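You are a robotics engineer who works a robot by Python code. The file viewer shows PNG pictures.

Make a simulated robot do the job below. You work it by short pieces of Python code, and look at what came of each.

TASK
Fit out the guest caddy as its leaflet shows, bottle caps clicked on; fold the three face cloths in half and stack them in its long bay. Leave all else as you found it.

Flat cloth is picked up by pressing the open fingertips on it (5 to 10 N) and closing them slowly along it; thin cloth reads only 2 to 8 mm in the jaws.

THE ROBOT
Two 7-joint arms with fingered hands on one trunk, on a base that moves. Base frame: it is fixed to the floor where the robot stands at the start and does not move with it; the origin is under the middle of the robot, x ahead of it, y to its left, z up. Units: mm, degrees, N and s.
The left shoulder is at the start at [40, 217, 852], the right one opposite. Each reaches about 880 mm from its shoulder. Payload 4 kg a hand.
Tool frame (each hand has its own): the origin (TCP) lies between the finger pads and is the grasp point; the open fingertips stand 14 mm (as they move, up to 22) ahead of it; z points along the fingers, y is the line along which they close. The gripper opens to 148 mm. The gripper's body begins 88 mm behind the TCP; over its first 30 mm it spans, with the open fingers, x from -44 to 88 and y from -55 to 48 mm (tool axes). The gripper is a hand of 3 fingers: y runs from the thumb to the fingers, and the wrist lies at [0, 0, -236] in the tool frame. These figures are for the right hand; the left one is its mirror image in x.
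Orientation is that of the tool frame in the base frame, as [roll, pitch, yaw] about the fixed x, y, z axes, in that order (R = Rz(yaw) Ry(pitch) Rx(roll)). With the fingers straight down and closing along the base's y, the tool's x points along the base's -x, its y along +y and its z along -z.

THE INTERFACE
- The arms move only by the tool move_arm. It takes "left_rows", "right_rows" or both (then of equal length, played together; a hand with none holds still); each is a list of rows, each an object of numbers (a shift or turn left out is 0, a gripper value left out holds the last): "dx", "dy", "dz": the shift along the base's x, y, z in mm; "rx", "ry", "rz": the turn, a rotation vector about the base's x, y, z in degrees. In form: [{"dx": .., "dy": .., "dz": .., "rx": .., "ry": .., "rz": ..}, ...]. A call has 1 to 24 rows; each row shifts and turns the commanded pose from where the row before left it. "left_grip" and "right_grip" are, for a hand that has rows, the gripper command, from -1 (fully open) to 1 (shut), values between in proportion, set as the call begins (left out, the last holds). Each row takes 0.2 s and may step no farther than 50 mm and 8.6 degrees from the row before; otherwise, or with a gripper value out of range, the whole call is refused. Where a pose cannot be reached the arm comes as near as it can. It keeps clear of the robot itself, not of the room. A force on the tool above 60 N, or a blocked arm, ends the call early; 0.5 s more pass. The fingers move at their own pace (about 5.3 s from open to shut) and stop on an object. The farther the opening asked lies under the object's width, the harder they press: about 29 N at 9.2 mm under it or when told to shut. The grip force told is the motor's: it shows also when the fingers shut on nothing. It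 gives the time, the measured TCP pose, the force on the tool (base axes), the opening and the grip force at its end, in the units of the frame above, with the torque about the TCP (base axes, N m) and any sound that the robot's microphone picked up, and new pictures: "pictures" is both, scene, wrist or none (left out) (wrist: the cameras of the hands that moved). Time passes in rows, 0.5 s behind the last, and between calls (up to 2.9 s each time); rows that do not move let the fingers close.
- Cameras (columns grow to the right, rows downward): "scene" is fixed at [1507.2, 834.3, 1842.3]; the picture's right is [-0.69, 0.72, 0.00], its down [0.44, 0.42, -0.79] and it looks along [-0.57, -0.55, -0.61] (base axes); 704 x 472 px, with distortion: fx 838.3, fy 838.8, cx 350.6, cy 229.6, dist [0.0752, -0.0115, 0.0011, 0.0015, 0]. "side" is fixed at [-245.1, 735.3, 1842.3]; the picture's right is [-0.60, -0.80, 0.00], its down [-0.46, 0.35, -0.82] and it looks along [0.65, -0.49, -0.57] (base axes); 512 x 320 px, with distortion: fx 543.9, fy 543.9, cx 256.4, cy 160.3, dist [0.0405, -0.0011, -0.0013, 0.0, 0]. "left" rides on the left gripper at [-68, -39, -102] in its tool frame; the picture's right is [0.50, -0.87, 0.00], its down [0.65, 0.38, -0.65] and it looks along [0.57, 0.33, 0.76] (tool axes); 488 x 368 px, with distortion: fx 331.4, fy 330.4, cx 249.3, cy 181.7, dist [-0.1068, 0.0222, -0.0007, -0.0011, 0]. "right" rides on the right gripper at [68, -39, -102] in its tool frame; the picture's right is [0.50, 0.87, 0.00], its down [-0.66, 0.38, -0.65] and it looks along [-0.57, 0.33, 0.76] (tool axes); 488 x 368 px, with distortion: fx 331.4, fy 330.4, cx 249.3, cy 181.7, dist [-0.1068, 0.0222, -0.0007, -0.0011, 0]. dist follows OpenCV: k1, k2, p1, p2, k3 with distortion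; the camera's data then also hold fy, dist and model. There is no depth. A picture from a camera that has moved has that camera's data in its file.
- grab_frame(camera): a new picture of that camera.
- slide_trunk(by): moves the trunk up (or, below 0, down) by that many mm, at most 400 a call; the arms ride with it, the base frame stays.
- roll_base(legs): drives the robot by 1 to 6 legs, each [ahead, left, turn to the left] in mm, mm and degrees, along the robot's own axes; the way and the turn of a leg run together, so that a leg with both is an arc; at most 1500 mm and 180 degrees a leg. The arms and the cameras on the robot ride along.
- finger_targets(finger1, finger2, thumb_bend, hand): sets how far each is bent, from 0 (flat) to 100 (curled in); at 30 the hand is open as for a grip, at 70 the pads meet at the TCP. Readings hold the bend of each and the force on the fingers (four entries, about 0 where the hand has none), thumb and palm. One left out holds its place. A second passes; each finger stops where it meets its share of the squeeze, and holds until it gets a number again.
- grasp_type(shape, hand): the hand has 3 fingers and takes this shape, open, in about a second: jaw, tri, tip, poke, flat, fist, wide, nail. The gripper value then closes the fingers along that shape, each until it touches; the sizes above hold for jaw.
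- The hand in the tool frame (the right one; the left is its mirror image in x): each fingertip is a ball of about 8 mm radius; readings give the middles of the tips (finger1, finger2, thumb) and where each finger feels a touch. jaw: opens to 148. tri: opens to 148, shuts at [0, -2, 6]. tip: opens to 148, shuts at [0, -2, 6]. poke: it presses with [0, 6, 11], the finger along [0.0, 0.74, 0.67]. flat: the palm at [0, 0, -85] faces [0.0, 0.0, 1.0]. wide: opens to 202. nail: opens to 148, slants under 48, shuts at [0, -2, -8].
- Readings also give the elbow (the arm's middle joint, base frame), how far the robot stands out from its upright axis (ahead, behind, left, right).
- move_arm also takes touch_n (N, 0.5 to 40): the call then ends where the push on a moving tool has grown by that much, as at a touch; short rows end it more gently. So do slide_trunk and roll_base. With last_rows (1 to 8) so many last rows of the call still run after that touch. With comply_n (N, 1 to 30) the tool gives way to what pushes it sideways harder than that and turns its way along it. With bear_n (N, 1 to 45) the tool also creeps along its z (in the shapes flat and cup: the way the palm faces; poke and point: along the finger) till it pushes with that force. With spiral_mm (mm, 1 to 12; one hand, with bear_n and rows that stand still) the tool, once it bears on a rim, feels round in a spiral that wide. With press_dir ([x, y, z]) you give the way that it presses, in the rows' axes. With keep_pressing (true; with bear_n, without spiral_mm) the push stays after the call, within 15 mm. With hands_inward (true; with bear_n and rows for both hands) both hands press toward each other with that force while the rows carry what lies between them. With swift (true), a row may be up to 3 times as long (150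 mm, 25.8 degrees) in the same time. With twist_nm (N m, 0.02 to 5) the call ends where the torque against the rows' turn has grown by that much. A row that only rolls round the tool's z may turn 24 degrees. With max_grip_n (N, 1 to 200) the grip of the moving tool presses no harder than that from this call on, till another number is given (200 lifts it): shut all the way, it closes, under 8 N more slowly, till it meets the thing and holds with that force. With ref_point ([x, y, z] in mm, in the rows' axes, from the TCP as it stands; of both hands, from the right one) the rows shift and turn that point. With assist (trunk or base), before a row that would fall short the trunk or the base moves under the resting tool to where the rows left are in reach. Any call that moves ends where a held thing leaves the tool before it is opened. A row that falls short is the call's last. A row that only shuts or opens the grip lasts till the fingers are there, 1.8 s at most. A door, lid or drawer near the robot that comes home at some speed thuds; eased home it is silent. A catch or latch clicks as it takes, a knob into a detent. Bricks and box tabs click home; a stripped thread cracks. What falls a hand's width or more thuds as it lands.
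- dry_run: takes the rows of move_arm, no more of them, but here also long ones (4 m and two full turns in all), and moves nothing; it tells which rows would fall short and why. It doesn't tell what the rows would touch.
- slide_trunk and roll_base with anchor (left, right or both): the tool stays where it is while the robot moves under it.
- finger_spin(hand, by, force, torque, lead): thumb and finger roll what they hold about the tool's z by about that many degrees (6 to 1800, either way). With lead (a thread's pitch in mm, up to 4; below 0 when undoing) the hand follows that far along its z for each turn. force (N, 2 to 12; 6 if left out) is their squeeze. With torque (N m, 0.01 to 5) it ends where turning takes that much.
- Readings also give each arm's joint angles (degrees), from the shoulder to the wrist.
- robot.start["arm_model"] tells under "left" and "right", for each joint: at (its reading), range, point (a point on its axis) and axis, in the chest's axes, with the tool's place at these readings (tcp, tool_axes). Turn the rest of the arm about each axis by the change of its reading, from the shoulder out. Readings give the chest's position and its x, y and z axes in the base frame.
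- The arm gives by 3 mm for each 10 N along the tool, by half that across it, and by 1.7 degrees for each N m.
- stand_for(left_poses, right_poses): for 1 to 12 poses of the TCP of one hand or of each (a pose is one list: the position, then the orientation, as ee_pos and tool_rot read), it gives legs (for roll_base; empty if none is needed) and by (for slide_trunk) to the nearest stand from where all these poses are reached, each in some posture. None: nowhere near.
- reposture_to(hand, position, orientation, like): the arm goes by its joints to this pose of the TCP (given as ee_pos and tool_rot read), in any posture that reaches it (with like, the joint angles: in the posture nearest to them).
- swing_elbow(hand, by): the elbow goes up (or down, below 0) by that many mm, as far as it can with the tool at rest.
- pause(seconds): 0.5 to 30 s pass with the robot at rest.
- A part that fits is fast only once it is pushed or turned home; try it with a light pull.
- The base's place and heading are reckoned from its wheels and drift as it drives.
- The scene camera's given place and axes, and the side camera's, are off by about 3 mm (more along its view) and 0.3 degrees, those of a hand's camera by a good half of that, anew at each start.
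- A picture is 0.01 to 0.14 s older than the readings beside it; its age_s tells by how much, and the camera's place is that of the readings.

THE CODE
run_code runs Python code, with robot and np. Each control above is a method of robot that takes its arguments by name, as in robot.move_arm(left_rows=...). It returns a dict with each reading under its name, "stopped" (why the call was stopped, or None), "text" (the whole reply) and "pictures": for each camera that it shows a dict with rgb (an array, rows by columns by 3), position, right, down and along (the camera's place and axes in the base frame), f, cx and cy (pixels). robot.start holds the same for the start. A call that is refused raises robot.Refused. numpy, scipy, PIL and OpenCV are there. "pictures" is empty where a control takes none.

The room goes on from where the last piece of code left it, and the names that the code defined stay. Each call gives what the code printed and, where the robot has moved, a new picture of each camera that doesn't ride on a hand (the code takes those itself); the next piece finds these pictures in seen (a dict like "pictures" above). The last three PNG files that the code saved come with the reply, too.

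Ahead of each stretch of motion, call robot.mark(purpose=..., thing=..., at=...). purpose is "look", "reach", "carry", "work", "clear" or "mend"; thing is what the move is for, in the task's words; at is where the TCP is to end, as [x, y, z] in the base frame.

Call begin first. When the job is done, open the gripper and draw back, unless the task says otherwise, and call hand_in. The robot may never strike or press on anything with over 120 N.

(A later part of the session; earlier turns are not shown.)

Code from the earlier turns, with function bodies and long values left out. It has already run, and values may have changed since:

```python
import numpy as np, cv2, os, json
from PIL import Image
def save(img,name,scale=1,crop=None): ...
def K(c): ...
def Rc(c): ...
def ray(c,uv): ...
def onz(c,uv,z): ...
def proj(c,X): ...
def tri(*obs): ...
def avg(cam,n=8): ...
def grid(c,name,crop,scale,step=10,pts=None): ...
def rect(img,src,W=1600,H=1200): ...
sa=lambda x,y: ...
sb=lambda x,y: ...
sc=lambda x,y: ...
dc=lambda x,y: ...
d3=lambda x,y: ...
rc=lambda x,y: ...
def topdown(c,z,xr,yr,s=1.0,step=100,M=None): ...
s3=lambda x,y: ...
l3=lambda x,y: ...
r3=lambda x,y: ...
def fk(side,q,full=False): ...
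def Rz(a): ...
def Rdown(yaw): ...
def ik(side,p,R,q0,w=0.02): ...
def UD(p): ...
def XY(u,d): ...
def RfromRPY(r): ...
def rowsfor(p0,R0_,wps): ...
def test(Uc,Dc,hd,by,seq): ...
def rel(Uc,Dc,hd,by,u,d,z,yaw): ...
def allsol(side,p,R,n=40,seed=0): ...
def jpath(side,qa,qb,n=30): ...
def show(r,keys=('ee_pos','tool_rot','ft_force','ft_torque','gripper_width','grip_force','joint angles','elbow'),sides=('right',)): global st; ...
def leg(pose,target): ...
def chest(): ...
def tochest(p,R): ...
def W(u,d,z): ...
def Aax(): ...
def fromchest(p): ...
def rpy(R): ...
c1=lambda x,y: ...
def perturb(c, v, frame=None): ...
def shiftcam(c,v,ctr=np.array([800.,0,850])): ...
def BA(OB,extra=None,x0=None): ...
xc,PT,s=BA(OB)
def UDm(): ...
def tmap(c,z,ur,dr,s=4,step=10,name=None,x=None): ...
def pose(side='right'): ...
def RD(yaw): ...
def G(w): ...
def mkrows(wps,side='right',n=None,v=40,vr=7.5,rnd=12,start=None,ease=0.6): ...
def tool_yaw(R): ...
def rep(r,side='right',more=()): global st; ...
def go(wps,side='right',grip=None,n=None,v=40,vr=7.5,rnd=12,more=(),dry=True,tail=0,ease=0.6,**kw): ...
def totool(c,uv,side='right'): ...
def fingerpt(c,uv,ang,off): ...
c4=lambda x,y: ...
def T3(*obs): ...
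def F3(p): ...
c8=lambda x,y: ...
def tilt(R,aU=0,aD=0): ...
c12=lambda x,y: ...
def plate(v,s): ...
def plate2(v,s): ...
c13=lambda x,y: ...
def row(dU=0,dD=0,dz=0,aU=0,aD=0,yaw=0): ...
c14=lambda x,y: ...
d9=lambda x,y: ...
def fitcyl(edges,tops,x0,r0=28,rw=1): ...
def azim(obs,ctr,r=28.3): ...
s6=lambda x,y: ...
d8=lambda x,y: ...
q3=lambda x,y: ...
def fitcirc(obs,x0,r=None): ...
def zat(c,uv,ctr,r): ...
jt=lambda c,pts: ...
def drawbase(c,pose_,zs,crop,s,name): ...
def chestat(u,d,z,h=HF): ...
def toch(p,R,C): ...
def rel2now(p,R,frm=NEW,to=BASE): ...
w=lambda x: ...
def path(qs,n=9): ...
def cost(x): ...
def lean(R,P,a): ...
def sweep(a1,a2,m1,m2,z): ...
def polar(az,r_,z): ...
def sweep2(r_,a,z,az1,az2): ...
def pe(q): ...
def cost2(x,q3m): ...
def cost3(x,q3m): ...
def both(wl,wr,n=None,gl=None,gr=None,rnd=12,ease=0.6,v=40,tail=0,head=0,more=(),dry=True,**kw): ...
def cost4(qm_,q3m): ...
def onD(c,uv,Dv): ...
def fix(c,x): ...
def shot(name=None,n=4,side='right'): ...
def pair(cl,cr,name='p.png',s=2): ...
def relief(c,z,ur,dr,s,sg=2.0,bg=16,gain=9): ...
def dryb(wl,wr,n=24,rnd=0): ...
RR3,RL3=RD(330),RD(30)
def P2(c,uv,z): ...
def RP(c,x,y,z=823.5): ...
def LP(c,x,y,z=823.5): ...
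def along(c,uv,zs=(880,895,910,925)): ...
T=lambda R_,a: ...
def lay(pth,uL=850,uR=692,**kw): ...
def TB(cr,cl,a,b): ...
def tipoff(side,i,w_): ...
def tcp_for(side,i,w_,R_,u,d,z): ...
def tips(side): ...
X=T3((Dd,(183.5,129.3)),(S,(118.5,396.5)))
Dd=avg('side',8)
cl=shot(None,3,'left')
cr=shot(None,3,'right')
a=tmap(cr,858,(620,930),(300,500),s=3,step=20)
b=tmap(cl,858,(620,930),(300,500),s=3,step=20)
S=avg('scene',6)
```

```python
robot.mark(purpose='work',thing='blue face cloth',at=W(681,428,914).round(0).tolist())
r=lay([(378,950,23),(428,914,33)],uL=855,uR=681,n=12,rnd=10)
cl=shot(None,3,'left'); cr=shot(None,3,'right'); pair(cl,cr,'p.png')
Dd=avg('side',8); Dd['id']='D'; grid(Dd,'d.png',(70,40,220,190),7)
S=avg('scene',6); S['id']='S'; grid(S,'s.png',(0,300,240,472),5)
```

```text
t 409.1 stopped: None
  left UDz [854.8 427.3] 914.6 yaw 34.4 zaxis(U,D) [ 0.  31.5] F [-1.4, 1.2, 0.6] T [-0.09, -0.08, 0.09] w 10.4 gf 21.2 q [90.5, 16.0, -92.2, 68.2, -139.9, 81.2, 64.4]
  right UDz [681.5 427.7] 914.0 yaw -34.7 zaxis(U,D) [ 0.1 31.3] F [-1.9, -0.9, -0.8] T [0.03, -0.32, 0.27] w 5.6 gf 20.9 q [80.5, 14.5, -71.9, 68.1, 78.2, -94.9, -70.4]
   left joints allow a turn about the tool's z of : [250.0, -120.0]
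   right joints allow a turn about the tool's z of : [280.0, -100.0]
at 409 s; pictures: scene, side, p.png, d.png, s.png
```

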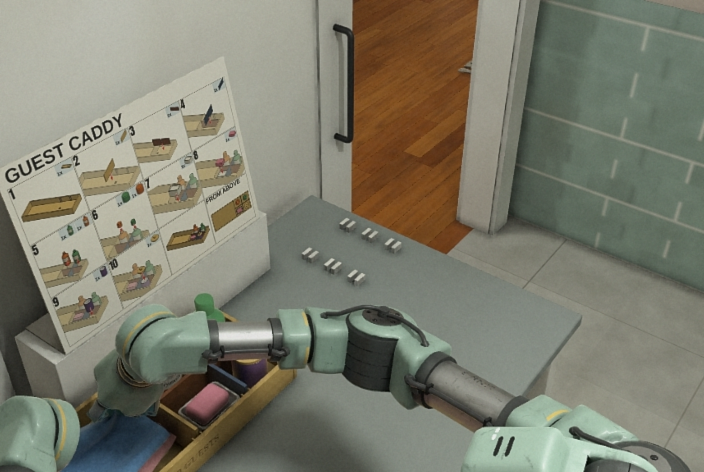

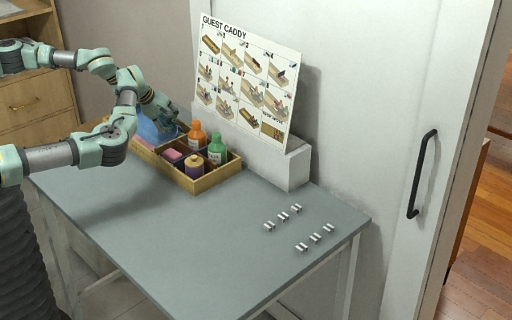

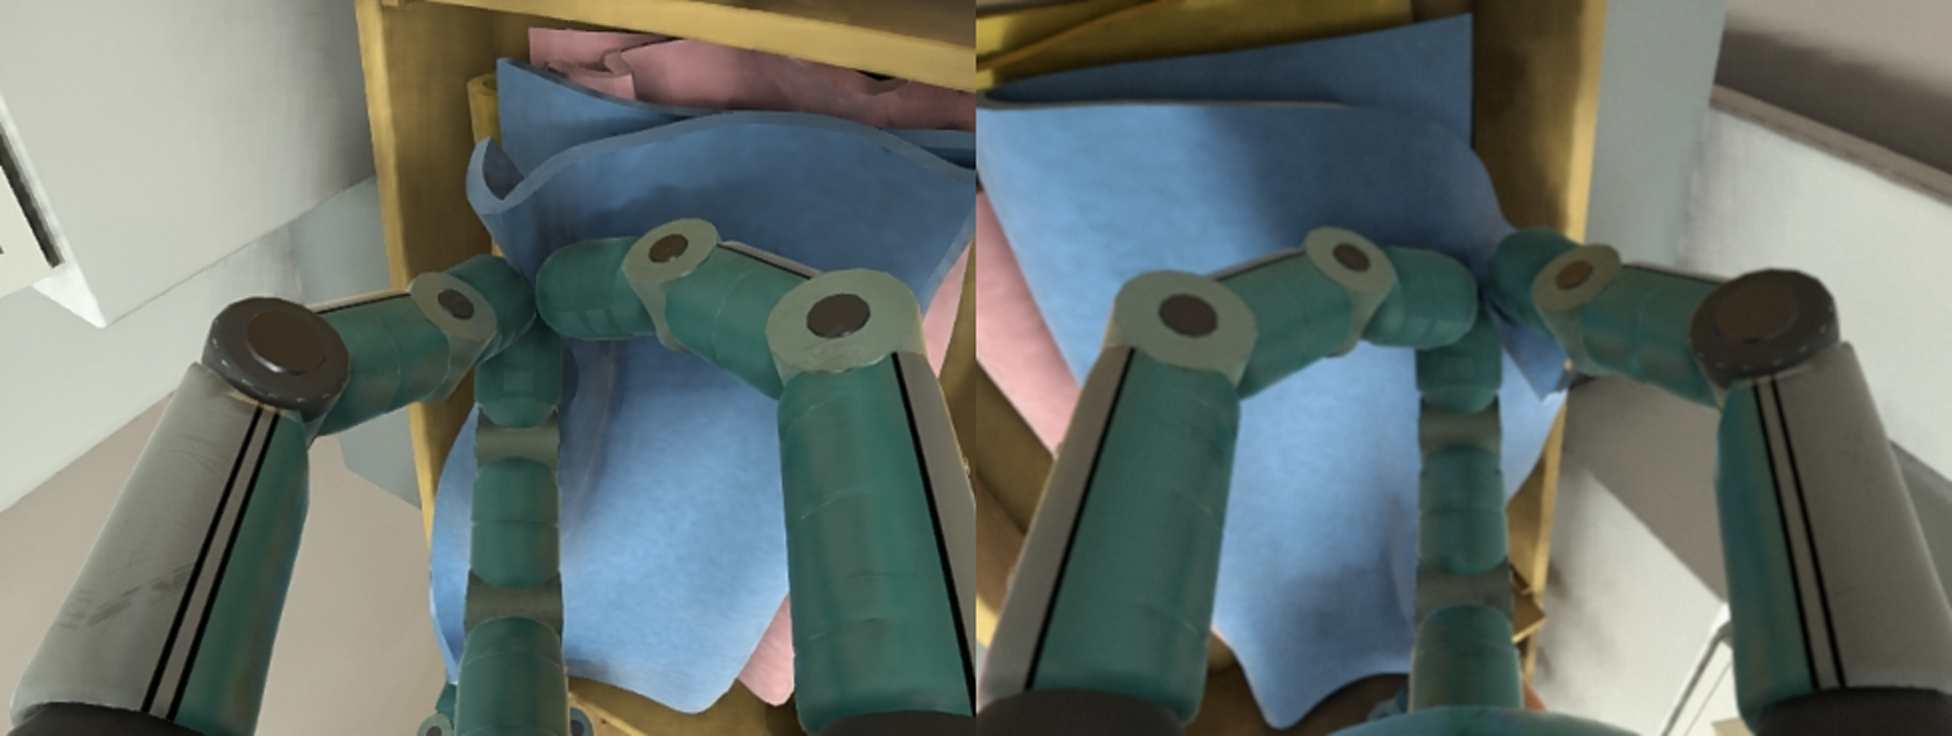

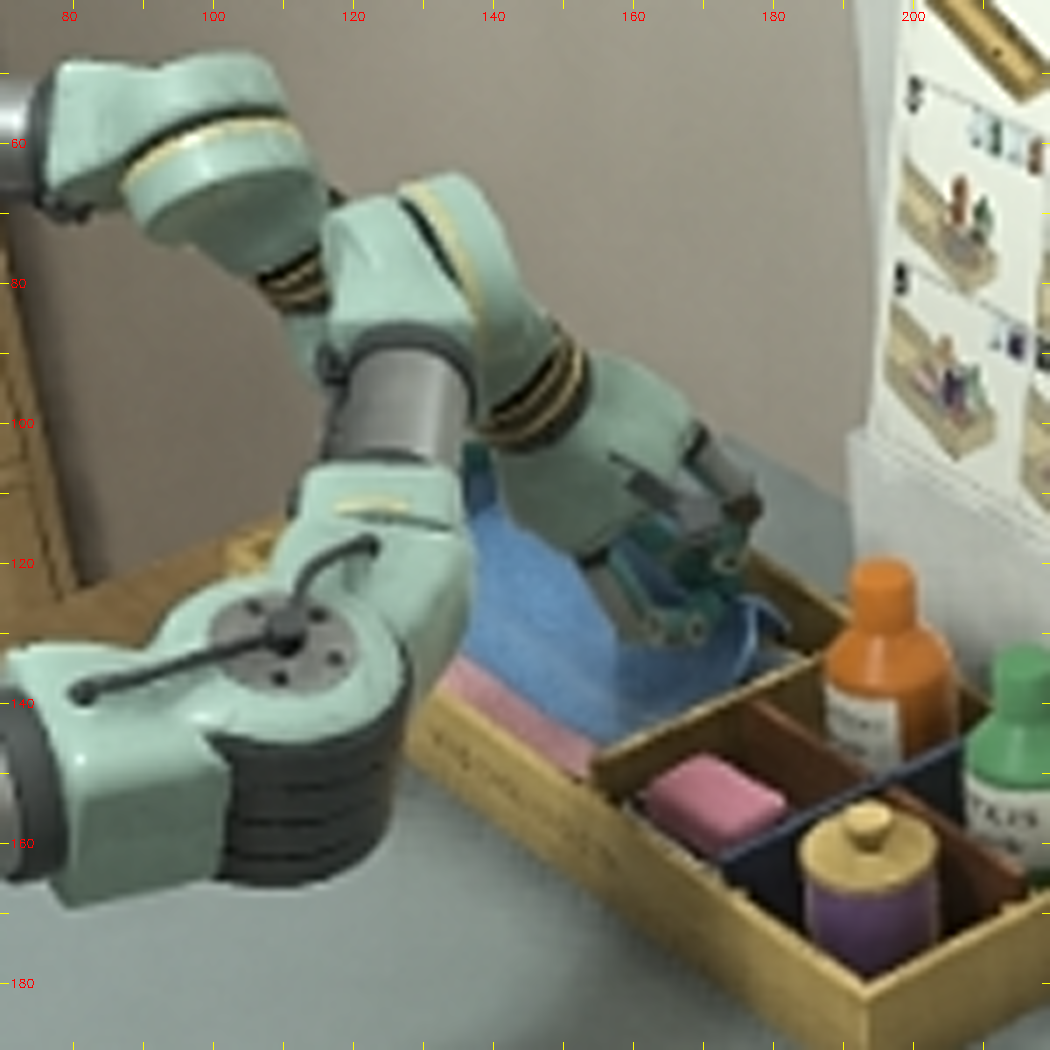

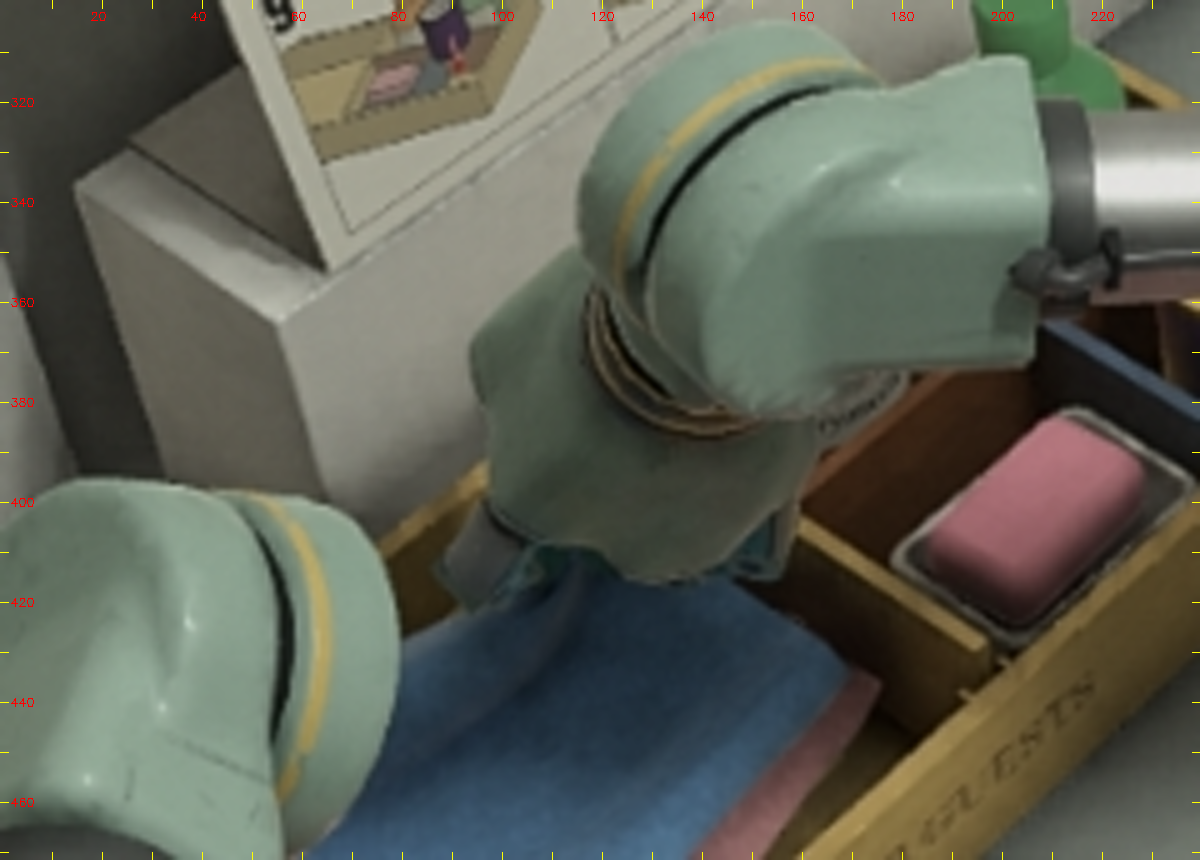

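```python
print('foldR',T3((S,(168.5,433)),(cl,((1275-976)/2,725/2))))
for px in [(160,448),(150,460),(142,470)]: print(px,[P2(S,px,z) for z in (858,866,874)])
for px in [(975,235),(930,300),(788,595),(745,665),(700,710)]: print(px,[RP(cr,*px,z=z) for z in (858,866,874)])
for px in [(980,180),(1030,290),(1075,385),(1215,625)]: print(px,[LP(cl,*px,z=z) for z in (858,866,874)])
print('tab',T3((cr,(242.5,69)),(Dd,(182.5,131))))
print('lowR',[RP(cr,497,58,z) for z in (858,866,874)],'lowL',[LP(cl,1472,13,z) for z in (850,858,866)])
```

```text
foldR (array([641.8, 356.5]), np.float64(867.9), [1.0, 1.0])
(160, 448) [array([662. , 354.7]), array([665.7, 349.1]), array([669.4, 343.6])]
(150, 460) [array([684.6, 350.6]), array([688.1, 345.1]), array([691.6, 339.6])]
(142, 470) [array([702.6, 346.9]), array([706. , 341.4]), array([709.4, 336. ])]
(975, 235) [array([664.3, 354.2]), array([660.9, 355.3]), array([657.4, 356.3])]
(930, 300) [array([680.9, 356.5]), array([676.5, 357.4]), array([672.1, 358.3])]
(788, 595) [array([797.6, 353.3]), array([786.7, 354.4]), array([775.7, 355.5])]
(745, 665) [array([850.7, 353.8]), array([836.7, 354.9]), array([822.8, 356. ])]
(700, 710) [array([904.2, 360.2]), array([887.2, 360.9]), array([870.2, 361.6])]
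(980, 180) [array([884.2, 353.9]), array([886.9, 354.8]), array([889.7, 355.8])]
(1030, 290) [array([859.5, 353.2]), array([863.7, 354.2]), array([867.8, 355.2])]
(1075, 385) [array([833.1, 352.5]), array([838.7, 353.5]), array([844.3, 354.6])]
(1215, 625) [array([717.6, 354.3]), array([729.8, 355.2]), array([741.9, 356.1])]
tab (array([666.8, 462.8]), np.float64(869.0), [0.5, 0.5])
lowR [array([650.5, 466. ]), array([647.9, 460.7]), array([645.2, 455.5])] lowL [array([894.8, 468.2]), array([896.8, 463. ]), array([898.9, 457.8])]
at 409 s; pictures: none, as the robot has not moved
```

```python
robot.mark(purpose='work',thing='blue face cloth',at=W(680,418,906).round(0).tolist())
r=rep(robot.move_arm(left_rows=[row(dD=-3.3,dz=-2.7)]*3,right_rows=[row(dD=-3.3,dz=-2.7,dU=-.3)]*3),'both')
robot.mark(purpose='clear',thing='blue face cloth',at=W(668,385,990).round(0).tolist())
rl=[row(dU=1),row(dU=4,dD=-1),row(dU=6,dD=-1),row(dU=5,dD=-1),row(dU=2),row(),row()]
rr=[row(dU=-1),row(dU=-3,dD=-1),row(dU=-5,dD=-1),row(dU=-4,dD=-1),row(dU=-1),row(),row()]
r=rep(robot.move_arm(left_rows=rl,right_rows=rr,left_grip=G(46),right_grip=G(46)),'both')
cl=shot(None,2,'left'); cr=shot(None,2,'right'); pair(cl,cr,'p0.png')
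```

```text
t 410.1 stopped: None
  left UDz [854.8 417.5] 906.2 yaw 34.4 zaxis(U,D) [ 0.  31.4] F [-1.1, 0.8, 0.8] T [-0.03, -0.03, 0.03] w 10.4 gf 20.5 q [89.9, 17.1, -92.7, 71.6, -141.3, 81.6, 66.9]
  right UDz [680.  418.5] 906.2 yaw -34.8 zaxis(U,D) [ 0.1 31.4] F [-0.7, -1.1, -0.7] T [0.07, -0.19, 0.19] w 5.6 gf 21.3 q [79.4, 15.9, -72.3, 71.5, 77.8, -95.6, -68.1]
   left joints allow a turn about the tool's z of : [250.0, -120.0]
   right joints allow a turn about the tool's z of : [280.0, -100.0]
t 411.7 stopped: None
  left UDz [872.8 414.6] 905.7 yaw 34.5 zaxis(U,D) [ 0.1 31.5] F [-0.8, 0.9, 0.3] T [-0.13, -0.09, 0.05] w 46.8 gf 0.0 q [89.9, 19.9, -92.7, 74.0, -141.4, 81.3, 66.7]
  right UDz [666.6 414.9] 905.9 yaw -34.7 zaxis(U,D) [ 0.1 31.3] F [-1.4, -1.3, -0.8] T [0.11, -0.2, 0.2] w 45.2 gf 0.0 q [79.1, 18.0, -72.1, 73.8, 78.3, -95.9, -68.0]
   left_mean force : [-0.82, 1.18, 0.04]
   right_mean force : [-1.38, -0.92, -0.74]
   left joints allow a turn about the tool's z of : [250.0, -120.0]
   right joints allow a turn about the tool's z of : [280.0, -100.0]
at 412 s; pictures: scene, side, p0.png
```

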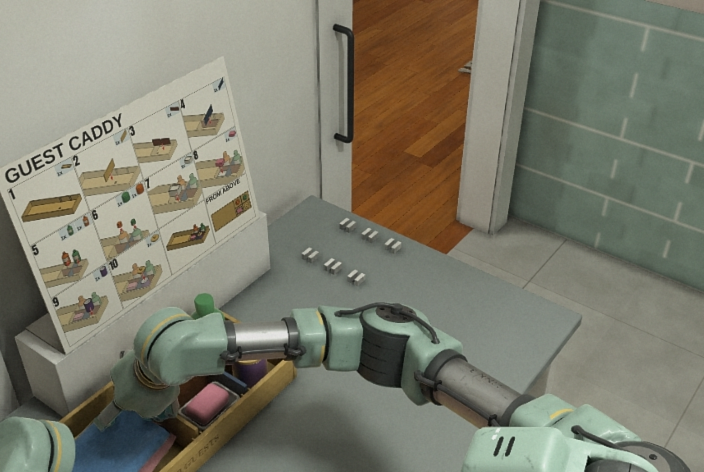

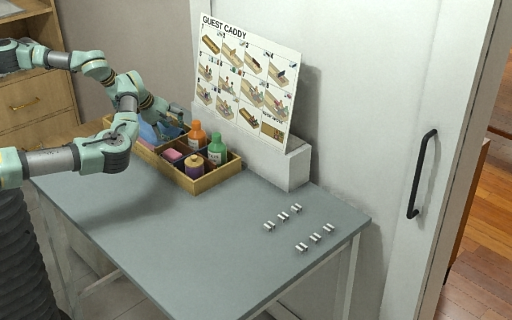

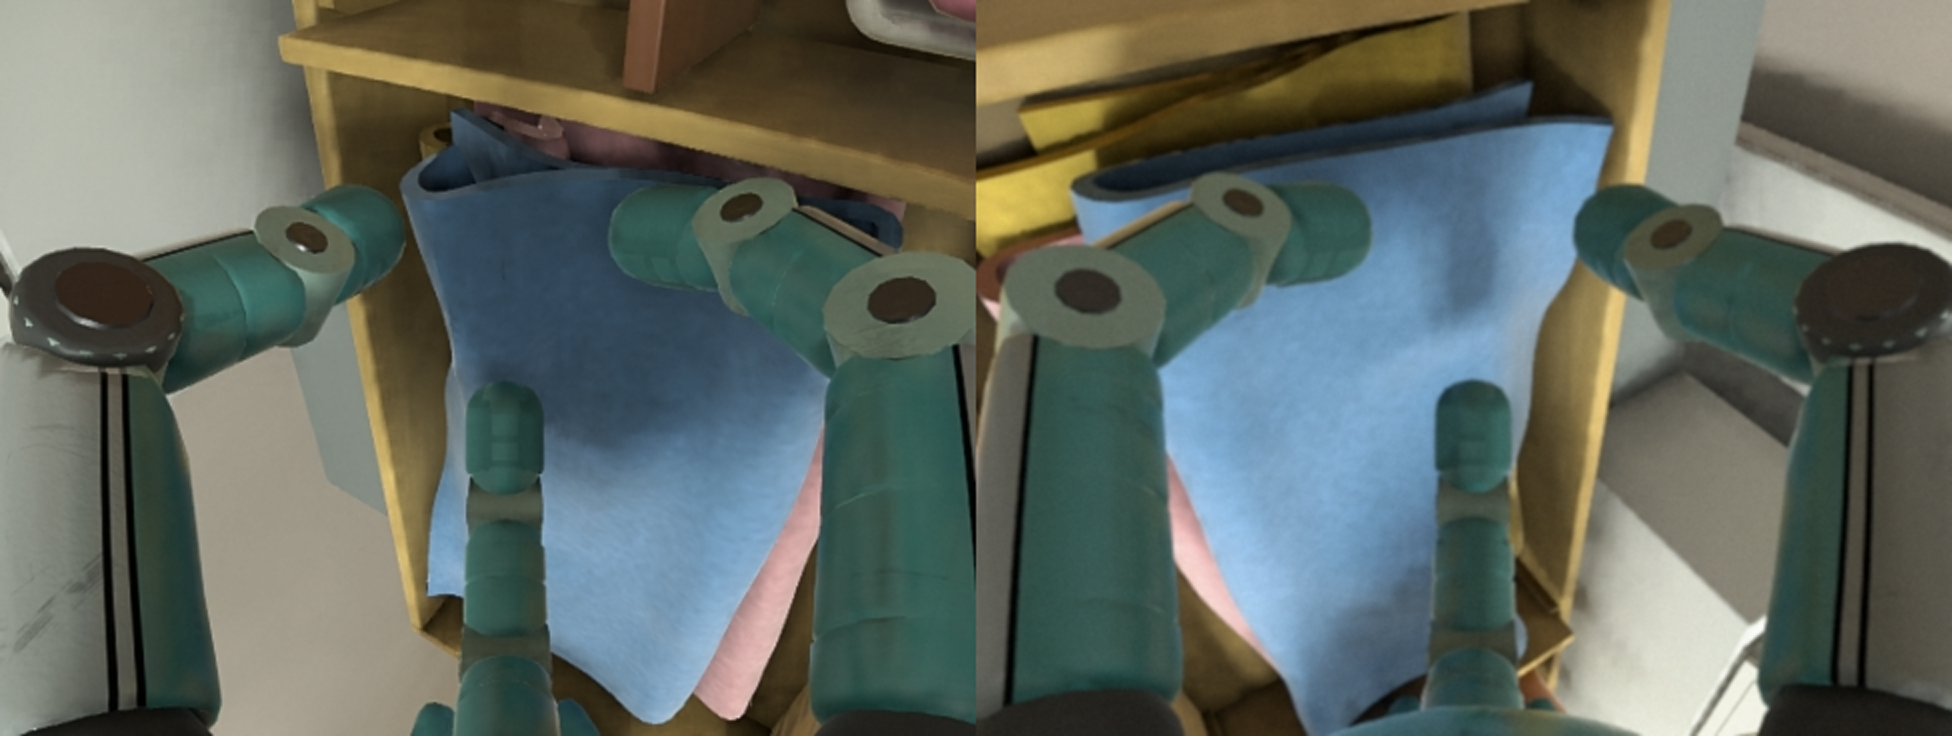

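```python
r=both([(W(873,405,945),tilt(RL3,0,27)),(W(873,385,990),tilt(RL3,0,16))],[(W(667,405,945),tilt(RR3,0,27)),(W(668,385,990),tilt(RR3,0,16))],n=8,rnd=8)
cl=shot(None,4,'left'); cr=shot(None,4,'right'); pair(cl,cr,'p.png')
S=avg('scene',8); S['id']='S'; grid(S,'s.png',(30,370,210,472),8)
Dd=avg('side',10); Dd['id']='D'; grid(Dd,'d.png',(100,90,210,170),12)
```

```text
t 413.9 stopped: None
  left UDz [873.1 385.2] 990.6 yaw 30.8 zaxis(U,D) [-0.3 15.8] F [-0.8, 1.2, -0.4] T [-0.21, -0.11, 0.02] w 46.8 gf 0.0 q [101.3, 14.0, -93.4, 57.6, -122.3, 100.3, 42.5]
  right UDz [668.6 385.4] 990.0 yaw -30.8 zaxis(U,D) [-0.1 15.9] F [-0.7, -1.0, -0.7] T [0.11, -0.12, 0.06] w 45.2 gf 0.1 q [91.6, 11.8, -70.4, 57.4, 108.4, -117.8, -68.4]
   left joints allow a turn about the tool's z of : [210.0, -140.0]
   right joints allow a turn about the tool's z of : [250.0, -100.0]
at 414 s; pictures: scene, side, p.png, s.png, d.png
```

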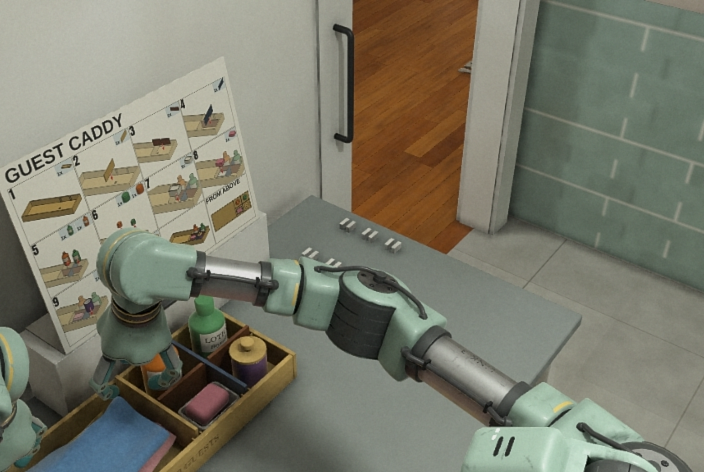

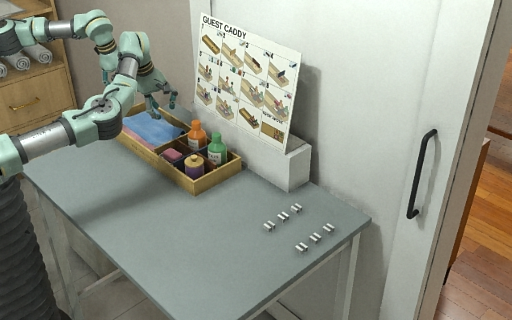

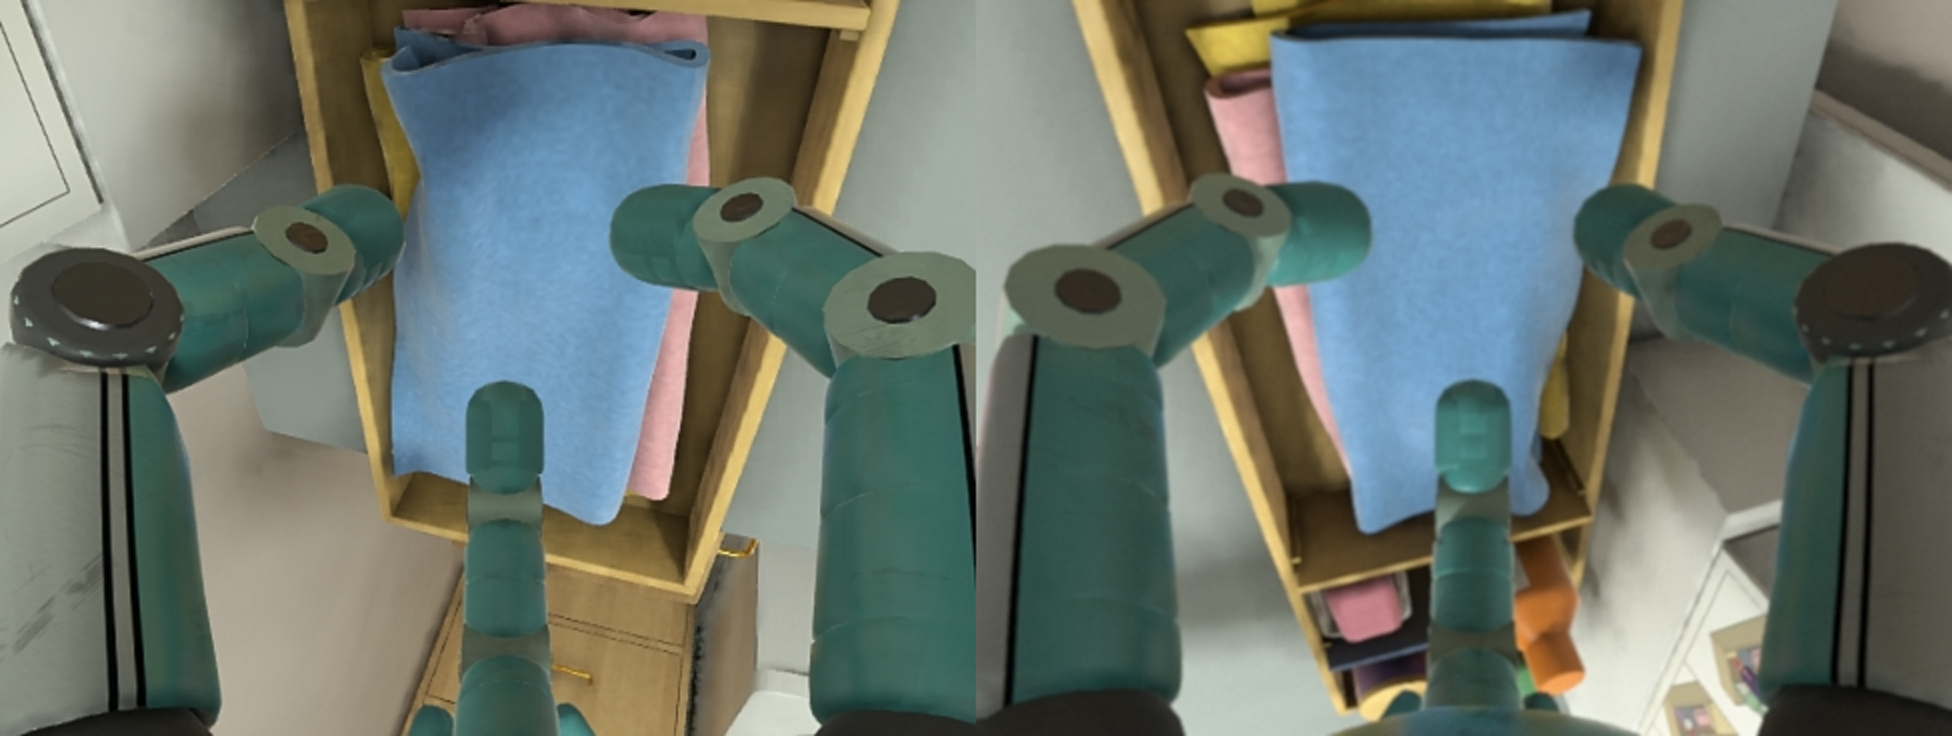

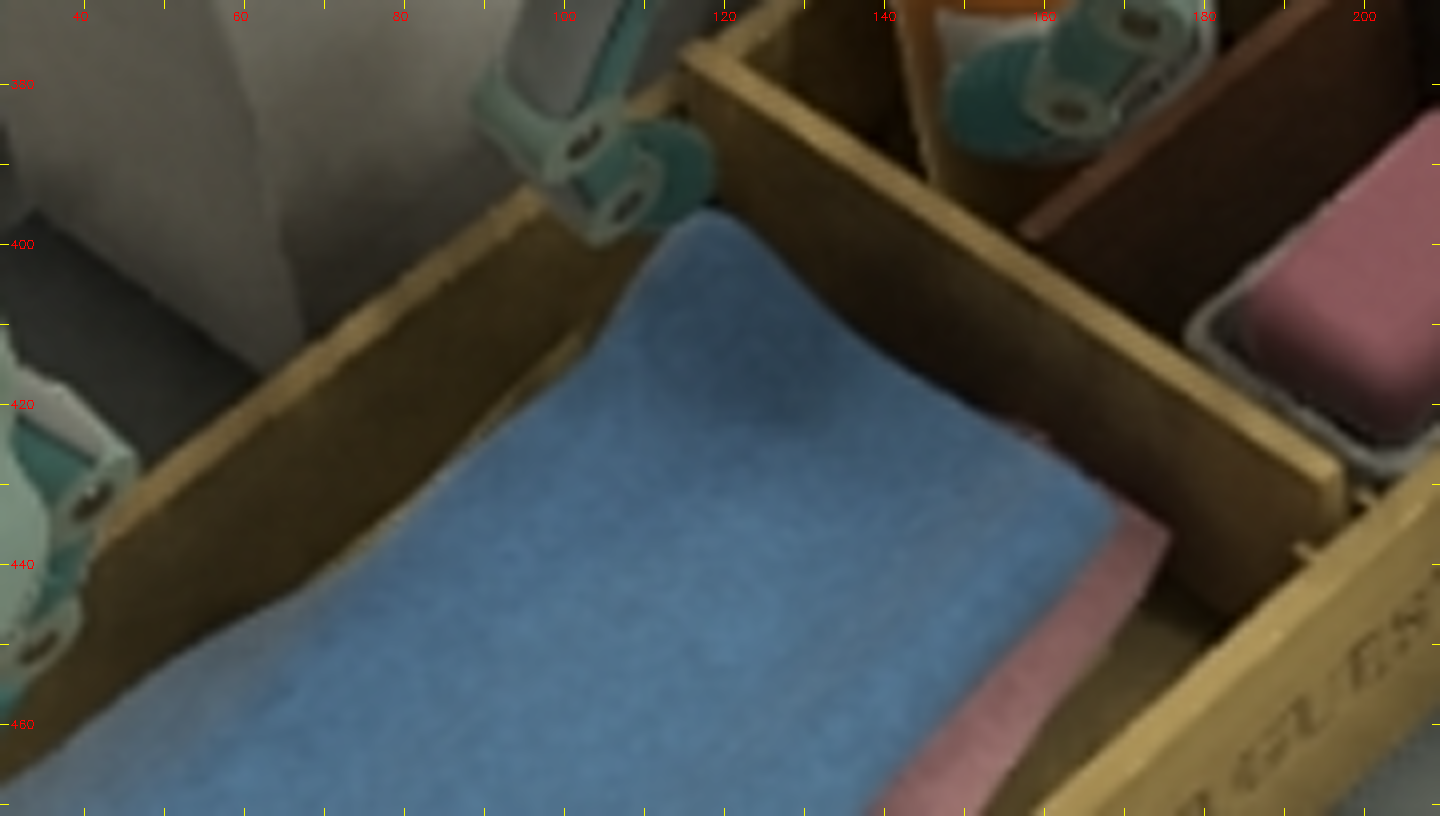

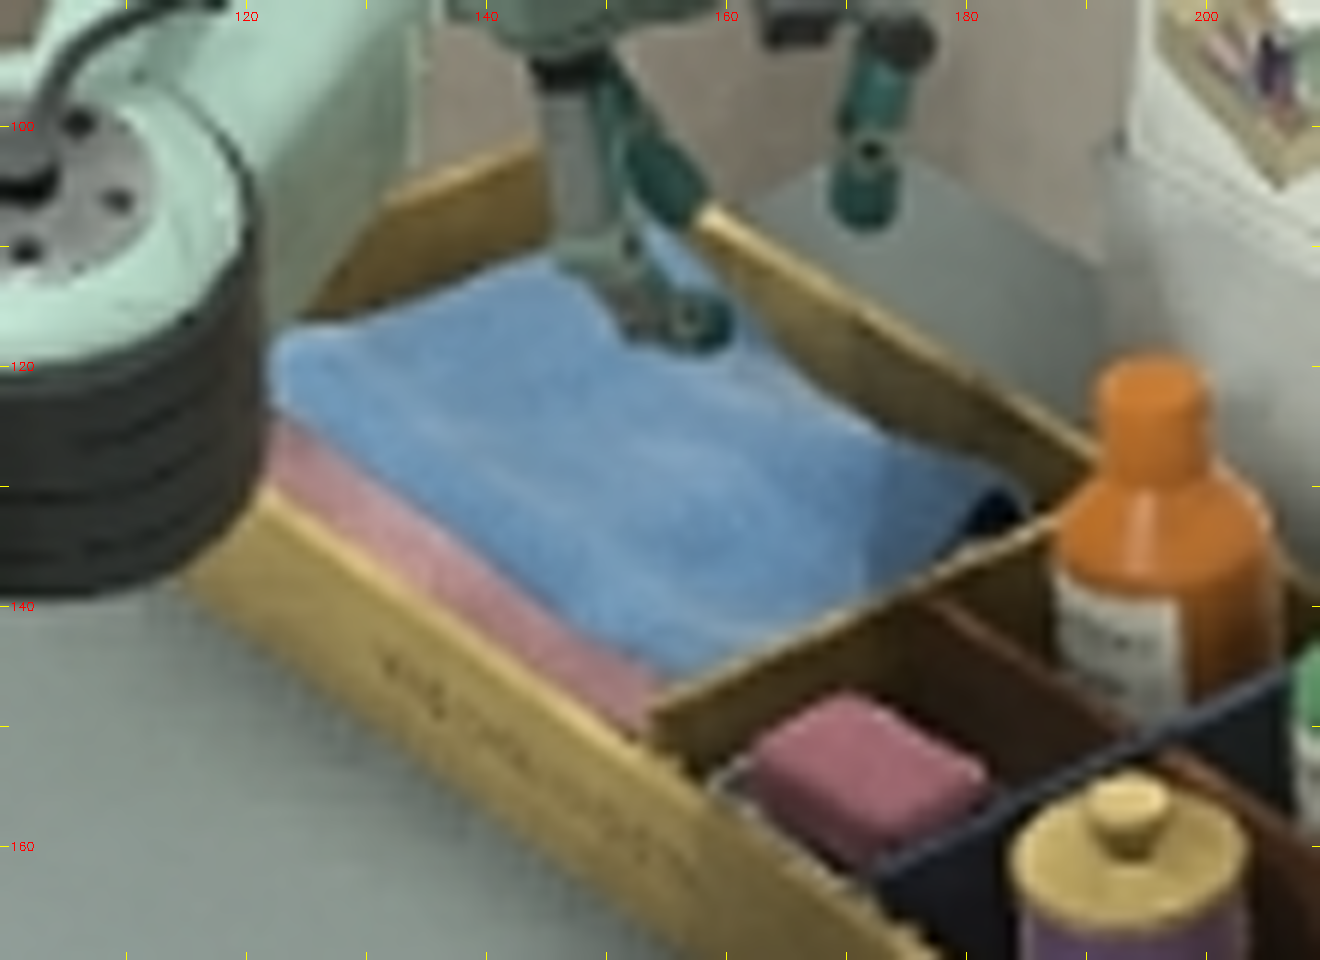

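```python
print('topL',TB(cr,cl,(394,474),(1640,46)))
print('lowL',[LP(cl,1590,10,z) for z in (850,858,866)])
print('foldL',TB(cr,cl,(615,520),(1273,36)),'foldR',TB(cr,cl,(706,50),(1362,530)))
print('curl top',T3((cr,(199,36)),(S,(118,395.7)),(Dd,(182.5,129))))
print('lowR',[RP(cr,395,28,z) for z in (858,866,874)])
grid(cr,'r.png',(170,0,370,80),9)
a=tmap(cr,866,(620,930),(300,500),s=3,step=20)
b=tmap(cl,866,(620,930),(300,500),s=3,step=20)
Image.fromarray(np.vstack([a,b])).save('t.png')
for nm,px in dict(mid1=(150,125),).items(): pass
```

```text
topL (array([886.9, 482.4]), np.float64(867.6), [1.5, 1.5])
lowL [array([896. , 468.3]), array([897.9, 464.5]), array([899.7, 460.8])]
foldL (array([897.1, 356. ]), np.float64(857.4), [0.1, 0.1]) foldR (array([645.4, 354.9]), np.float64(867.3), [0.6, 0.6])
curl top (array([650.7, 450. ]), np.float64(891.3), [3.9, 1.8, 2.8])
lowR [array([648.9, 462.7]), array([646.9, 459.1]), array([644.9, 455.5])]
at 414 s; pictures: r.png, t.png
```

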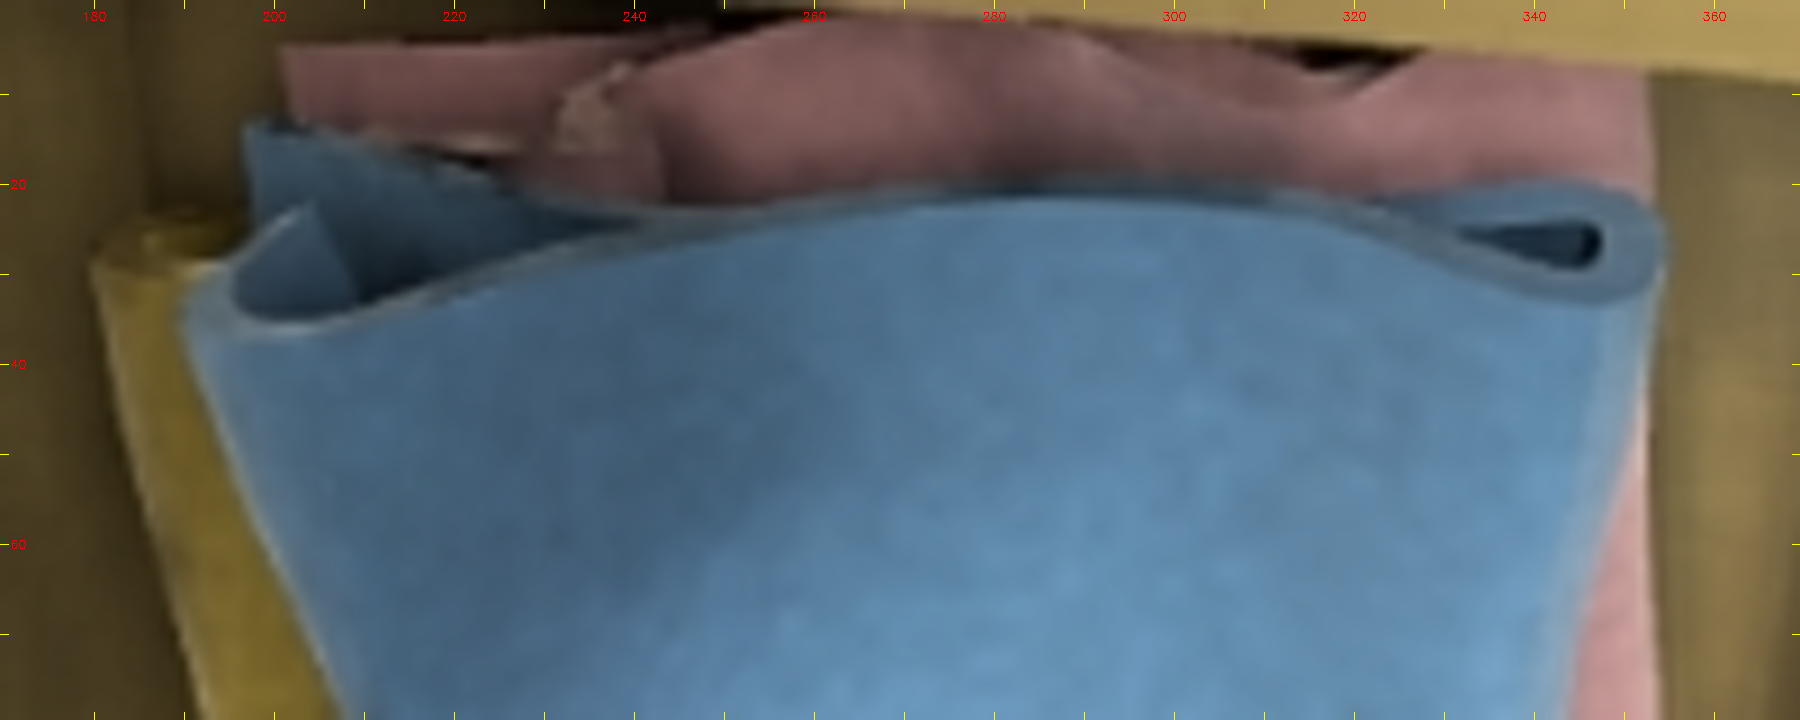

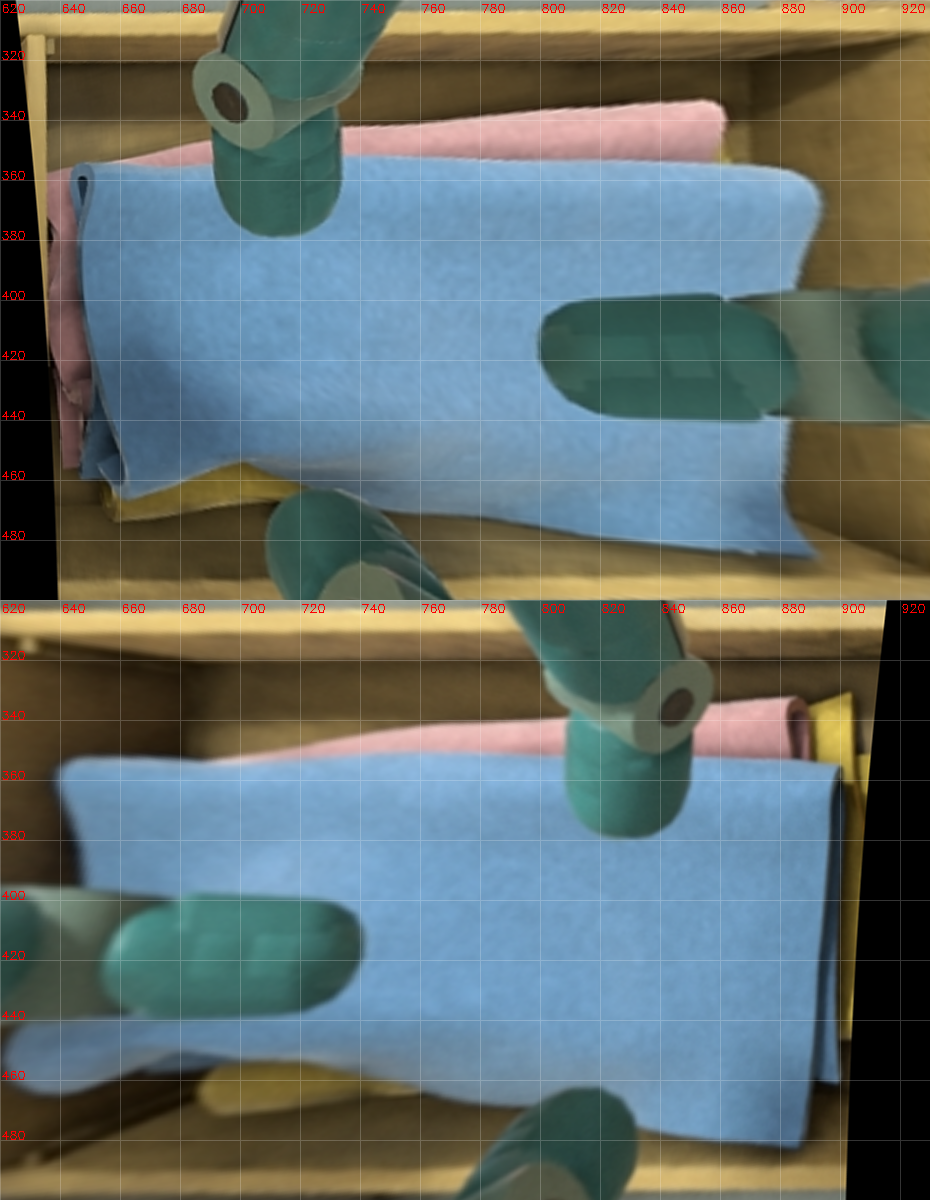

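```python
def curve3(ca,pa,cb,pb):
    # match points of polyline pa with the polyline pb by least ray distance
    pb=np.array(pb,float); t=np.linspace(0,len(pb)-1,120); Q=np.stack([np.interp(t,range(len(pb)),pb[:,k]) for k in (0,1)],1); out=[]
    for p in pa:
        rs=[tri((fix(ca,xc),p),(fix(cb,xc),tuple(q))) for q in Q]; i=int(np.argmin([sum(e) for X,e in rs])); out.append((UD(rs[i][0]).tolist(),round(float(rs[i][0][2]),1),rs[i][1]))
    return out
for o in curve3(cr,[(192,35),(200,37),(212,34),(225,30),(240,26),(260,23),(285,22),(310,23),(330,28),(345,33)],S,[(114,397.5),(118,395.7),(123,398),(129,404),(136,411),(144,416.5),(153,422),(162,427),(168.5,432)]): print(o)
Rr=tilt(RR3,0,25)
for u,d,z in [(661,452,900),(661,420,884)]:
    p=tcp_for('right',0,12,Rr,u,d,z); print(UD(p),p[2],[(UD(p+Rr@tipoff('right',i,12)).tolist(),round((p+Rr@tipoff('right',i,12))[2],1)) for i in range(3)])
```

```text
([653.3, 452.0], 892.5, [0.1, 0.1])
([652.1, 443.9], 898.5, [0.0, 0.0])
([650.4, 436.7], 896.6, [0.0, 0.0])
([649.2, 430.5], 890.9, [0.2, 0.2])
([648.0, 422.8], 884.3, [0.1, 0.1])
([646.6, 411.6], 878.7, [0.1, 0.1])
([645.3, 396.1], 876.1, [0.2, 0.2])
([644.5, 381.0], 876.6, [0.1, 0.1])
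([645.4, 368.4], 879.8, [0.1, 0.1])
([646.6, 359.3], 882.5, [0.1, 0.1])
[668.  460.5] 910.5617456802867 [([661.0, 452.0], np.float64(900.0)), ([682.0, 463.0], np.float64(905.1)), ([661.0, 474.0], np.float64(910.2))]
[668.  428.5] 894.5617456802867 [([661.0, 420.0], np.float64(884.0)), ([682.0, 431.0], np.float64(889.1)), ([661.0, 442.0], np.float64(894.2))]
at 414 s; pictures: none, as the robot has not moved
```

```python
Rr=tilt(RR3,0,25)
tp=lambda u,d,z:(tcp_for('right',0,12,Rr,u,d,z),Rr)
robot.mark(purpose='reach',thing='blue face cloth',at=tp(661,449,905)[0].round(0).tolist())
r=go([tp(661,446,935),tp(661,449,905)],side='right',grip=12,n=9,rnd=10)
print(tips('right'))
robot.mark(purpose='work',thing='blue face cloth',at=tp(661,418,883)[0].round(0).tolist())
r=go([tp(661,445,893),tp(661,432,886),tp(661,418,883)],side='right',n=8,rnd=4)
print(tips('right'))
cl=shot(None,3,'left'); cr=shot(None,3,'right'); pair(cl,cr,'p.png')
Dd=avg('side',8); Dd['id']='D'; grid(Dd,'d.png',(100,90,210,170),12)
```

```text
t 416.3 stopped: None
  right UDz [668.3 458.7] 916.2 yaw -32.3 zaxis(U,D) [ 0.1 24.2] F [-1.2, -0.4, -0.1] T [0.03, -0.2, 0.16] w 12.0 gf 0.1 q [85.0, 5.7, -69.3, 40.8, 85.3, -92.9, -89.2]
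   right joints allow a turn about the tool's z of : [260.0, -80.0]
[([662.4, 450.2], 907.3), ([681.5, 462.2], 910.9), ([661.8, 472.0], 915.6)]
t 418.4 stopped: None
  right UDz [667.4 425.5] 893.0 yaw -32.3 zaxis(U,D) [ 0.1 24.2] F [-1.6, -1.2, -0.4] T [0.12, -0.27, 0.18] w 12.0 gf 0.1 q [80.8, 12.5, -70.8, 58.5, 85.5, -97.1, -77.4]
   right joints allow a turn about the tool's z of : [250.0, -90.0]
[([661.4, 417.0], 884.1), ([680.6, 429.0], 887.7), ([660.9, 438.8], 892.4)]
at 418 s; pictures: scene, side, p.png, d.png
```

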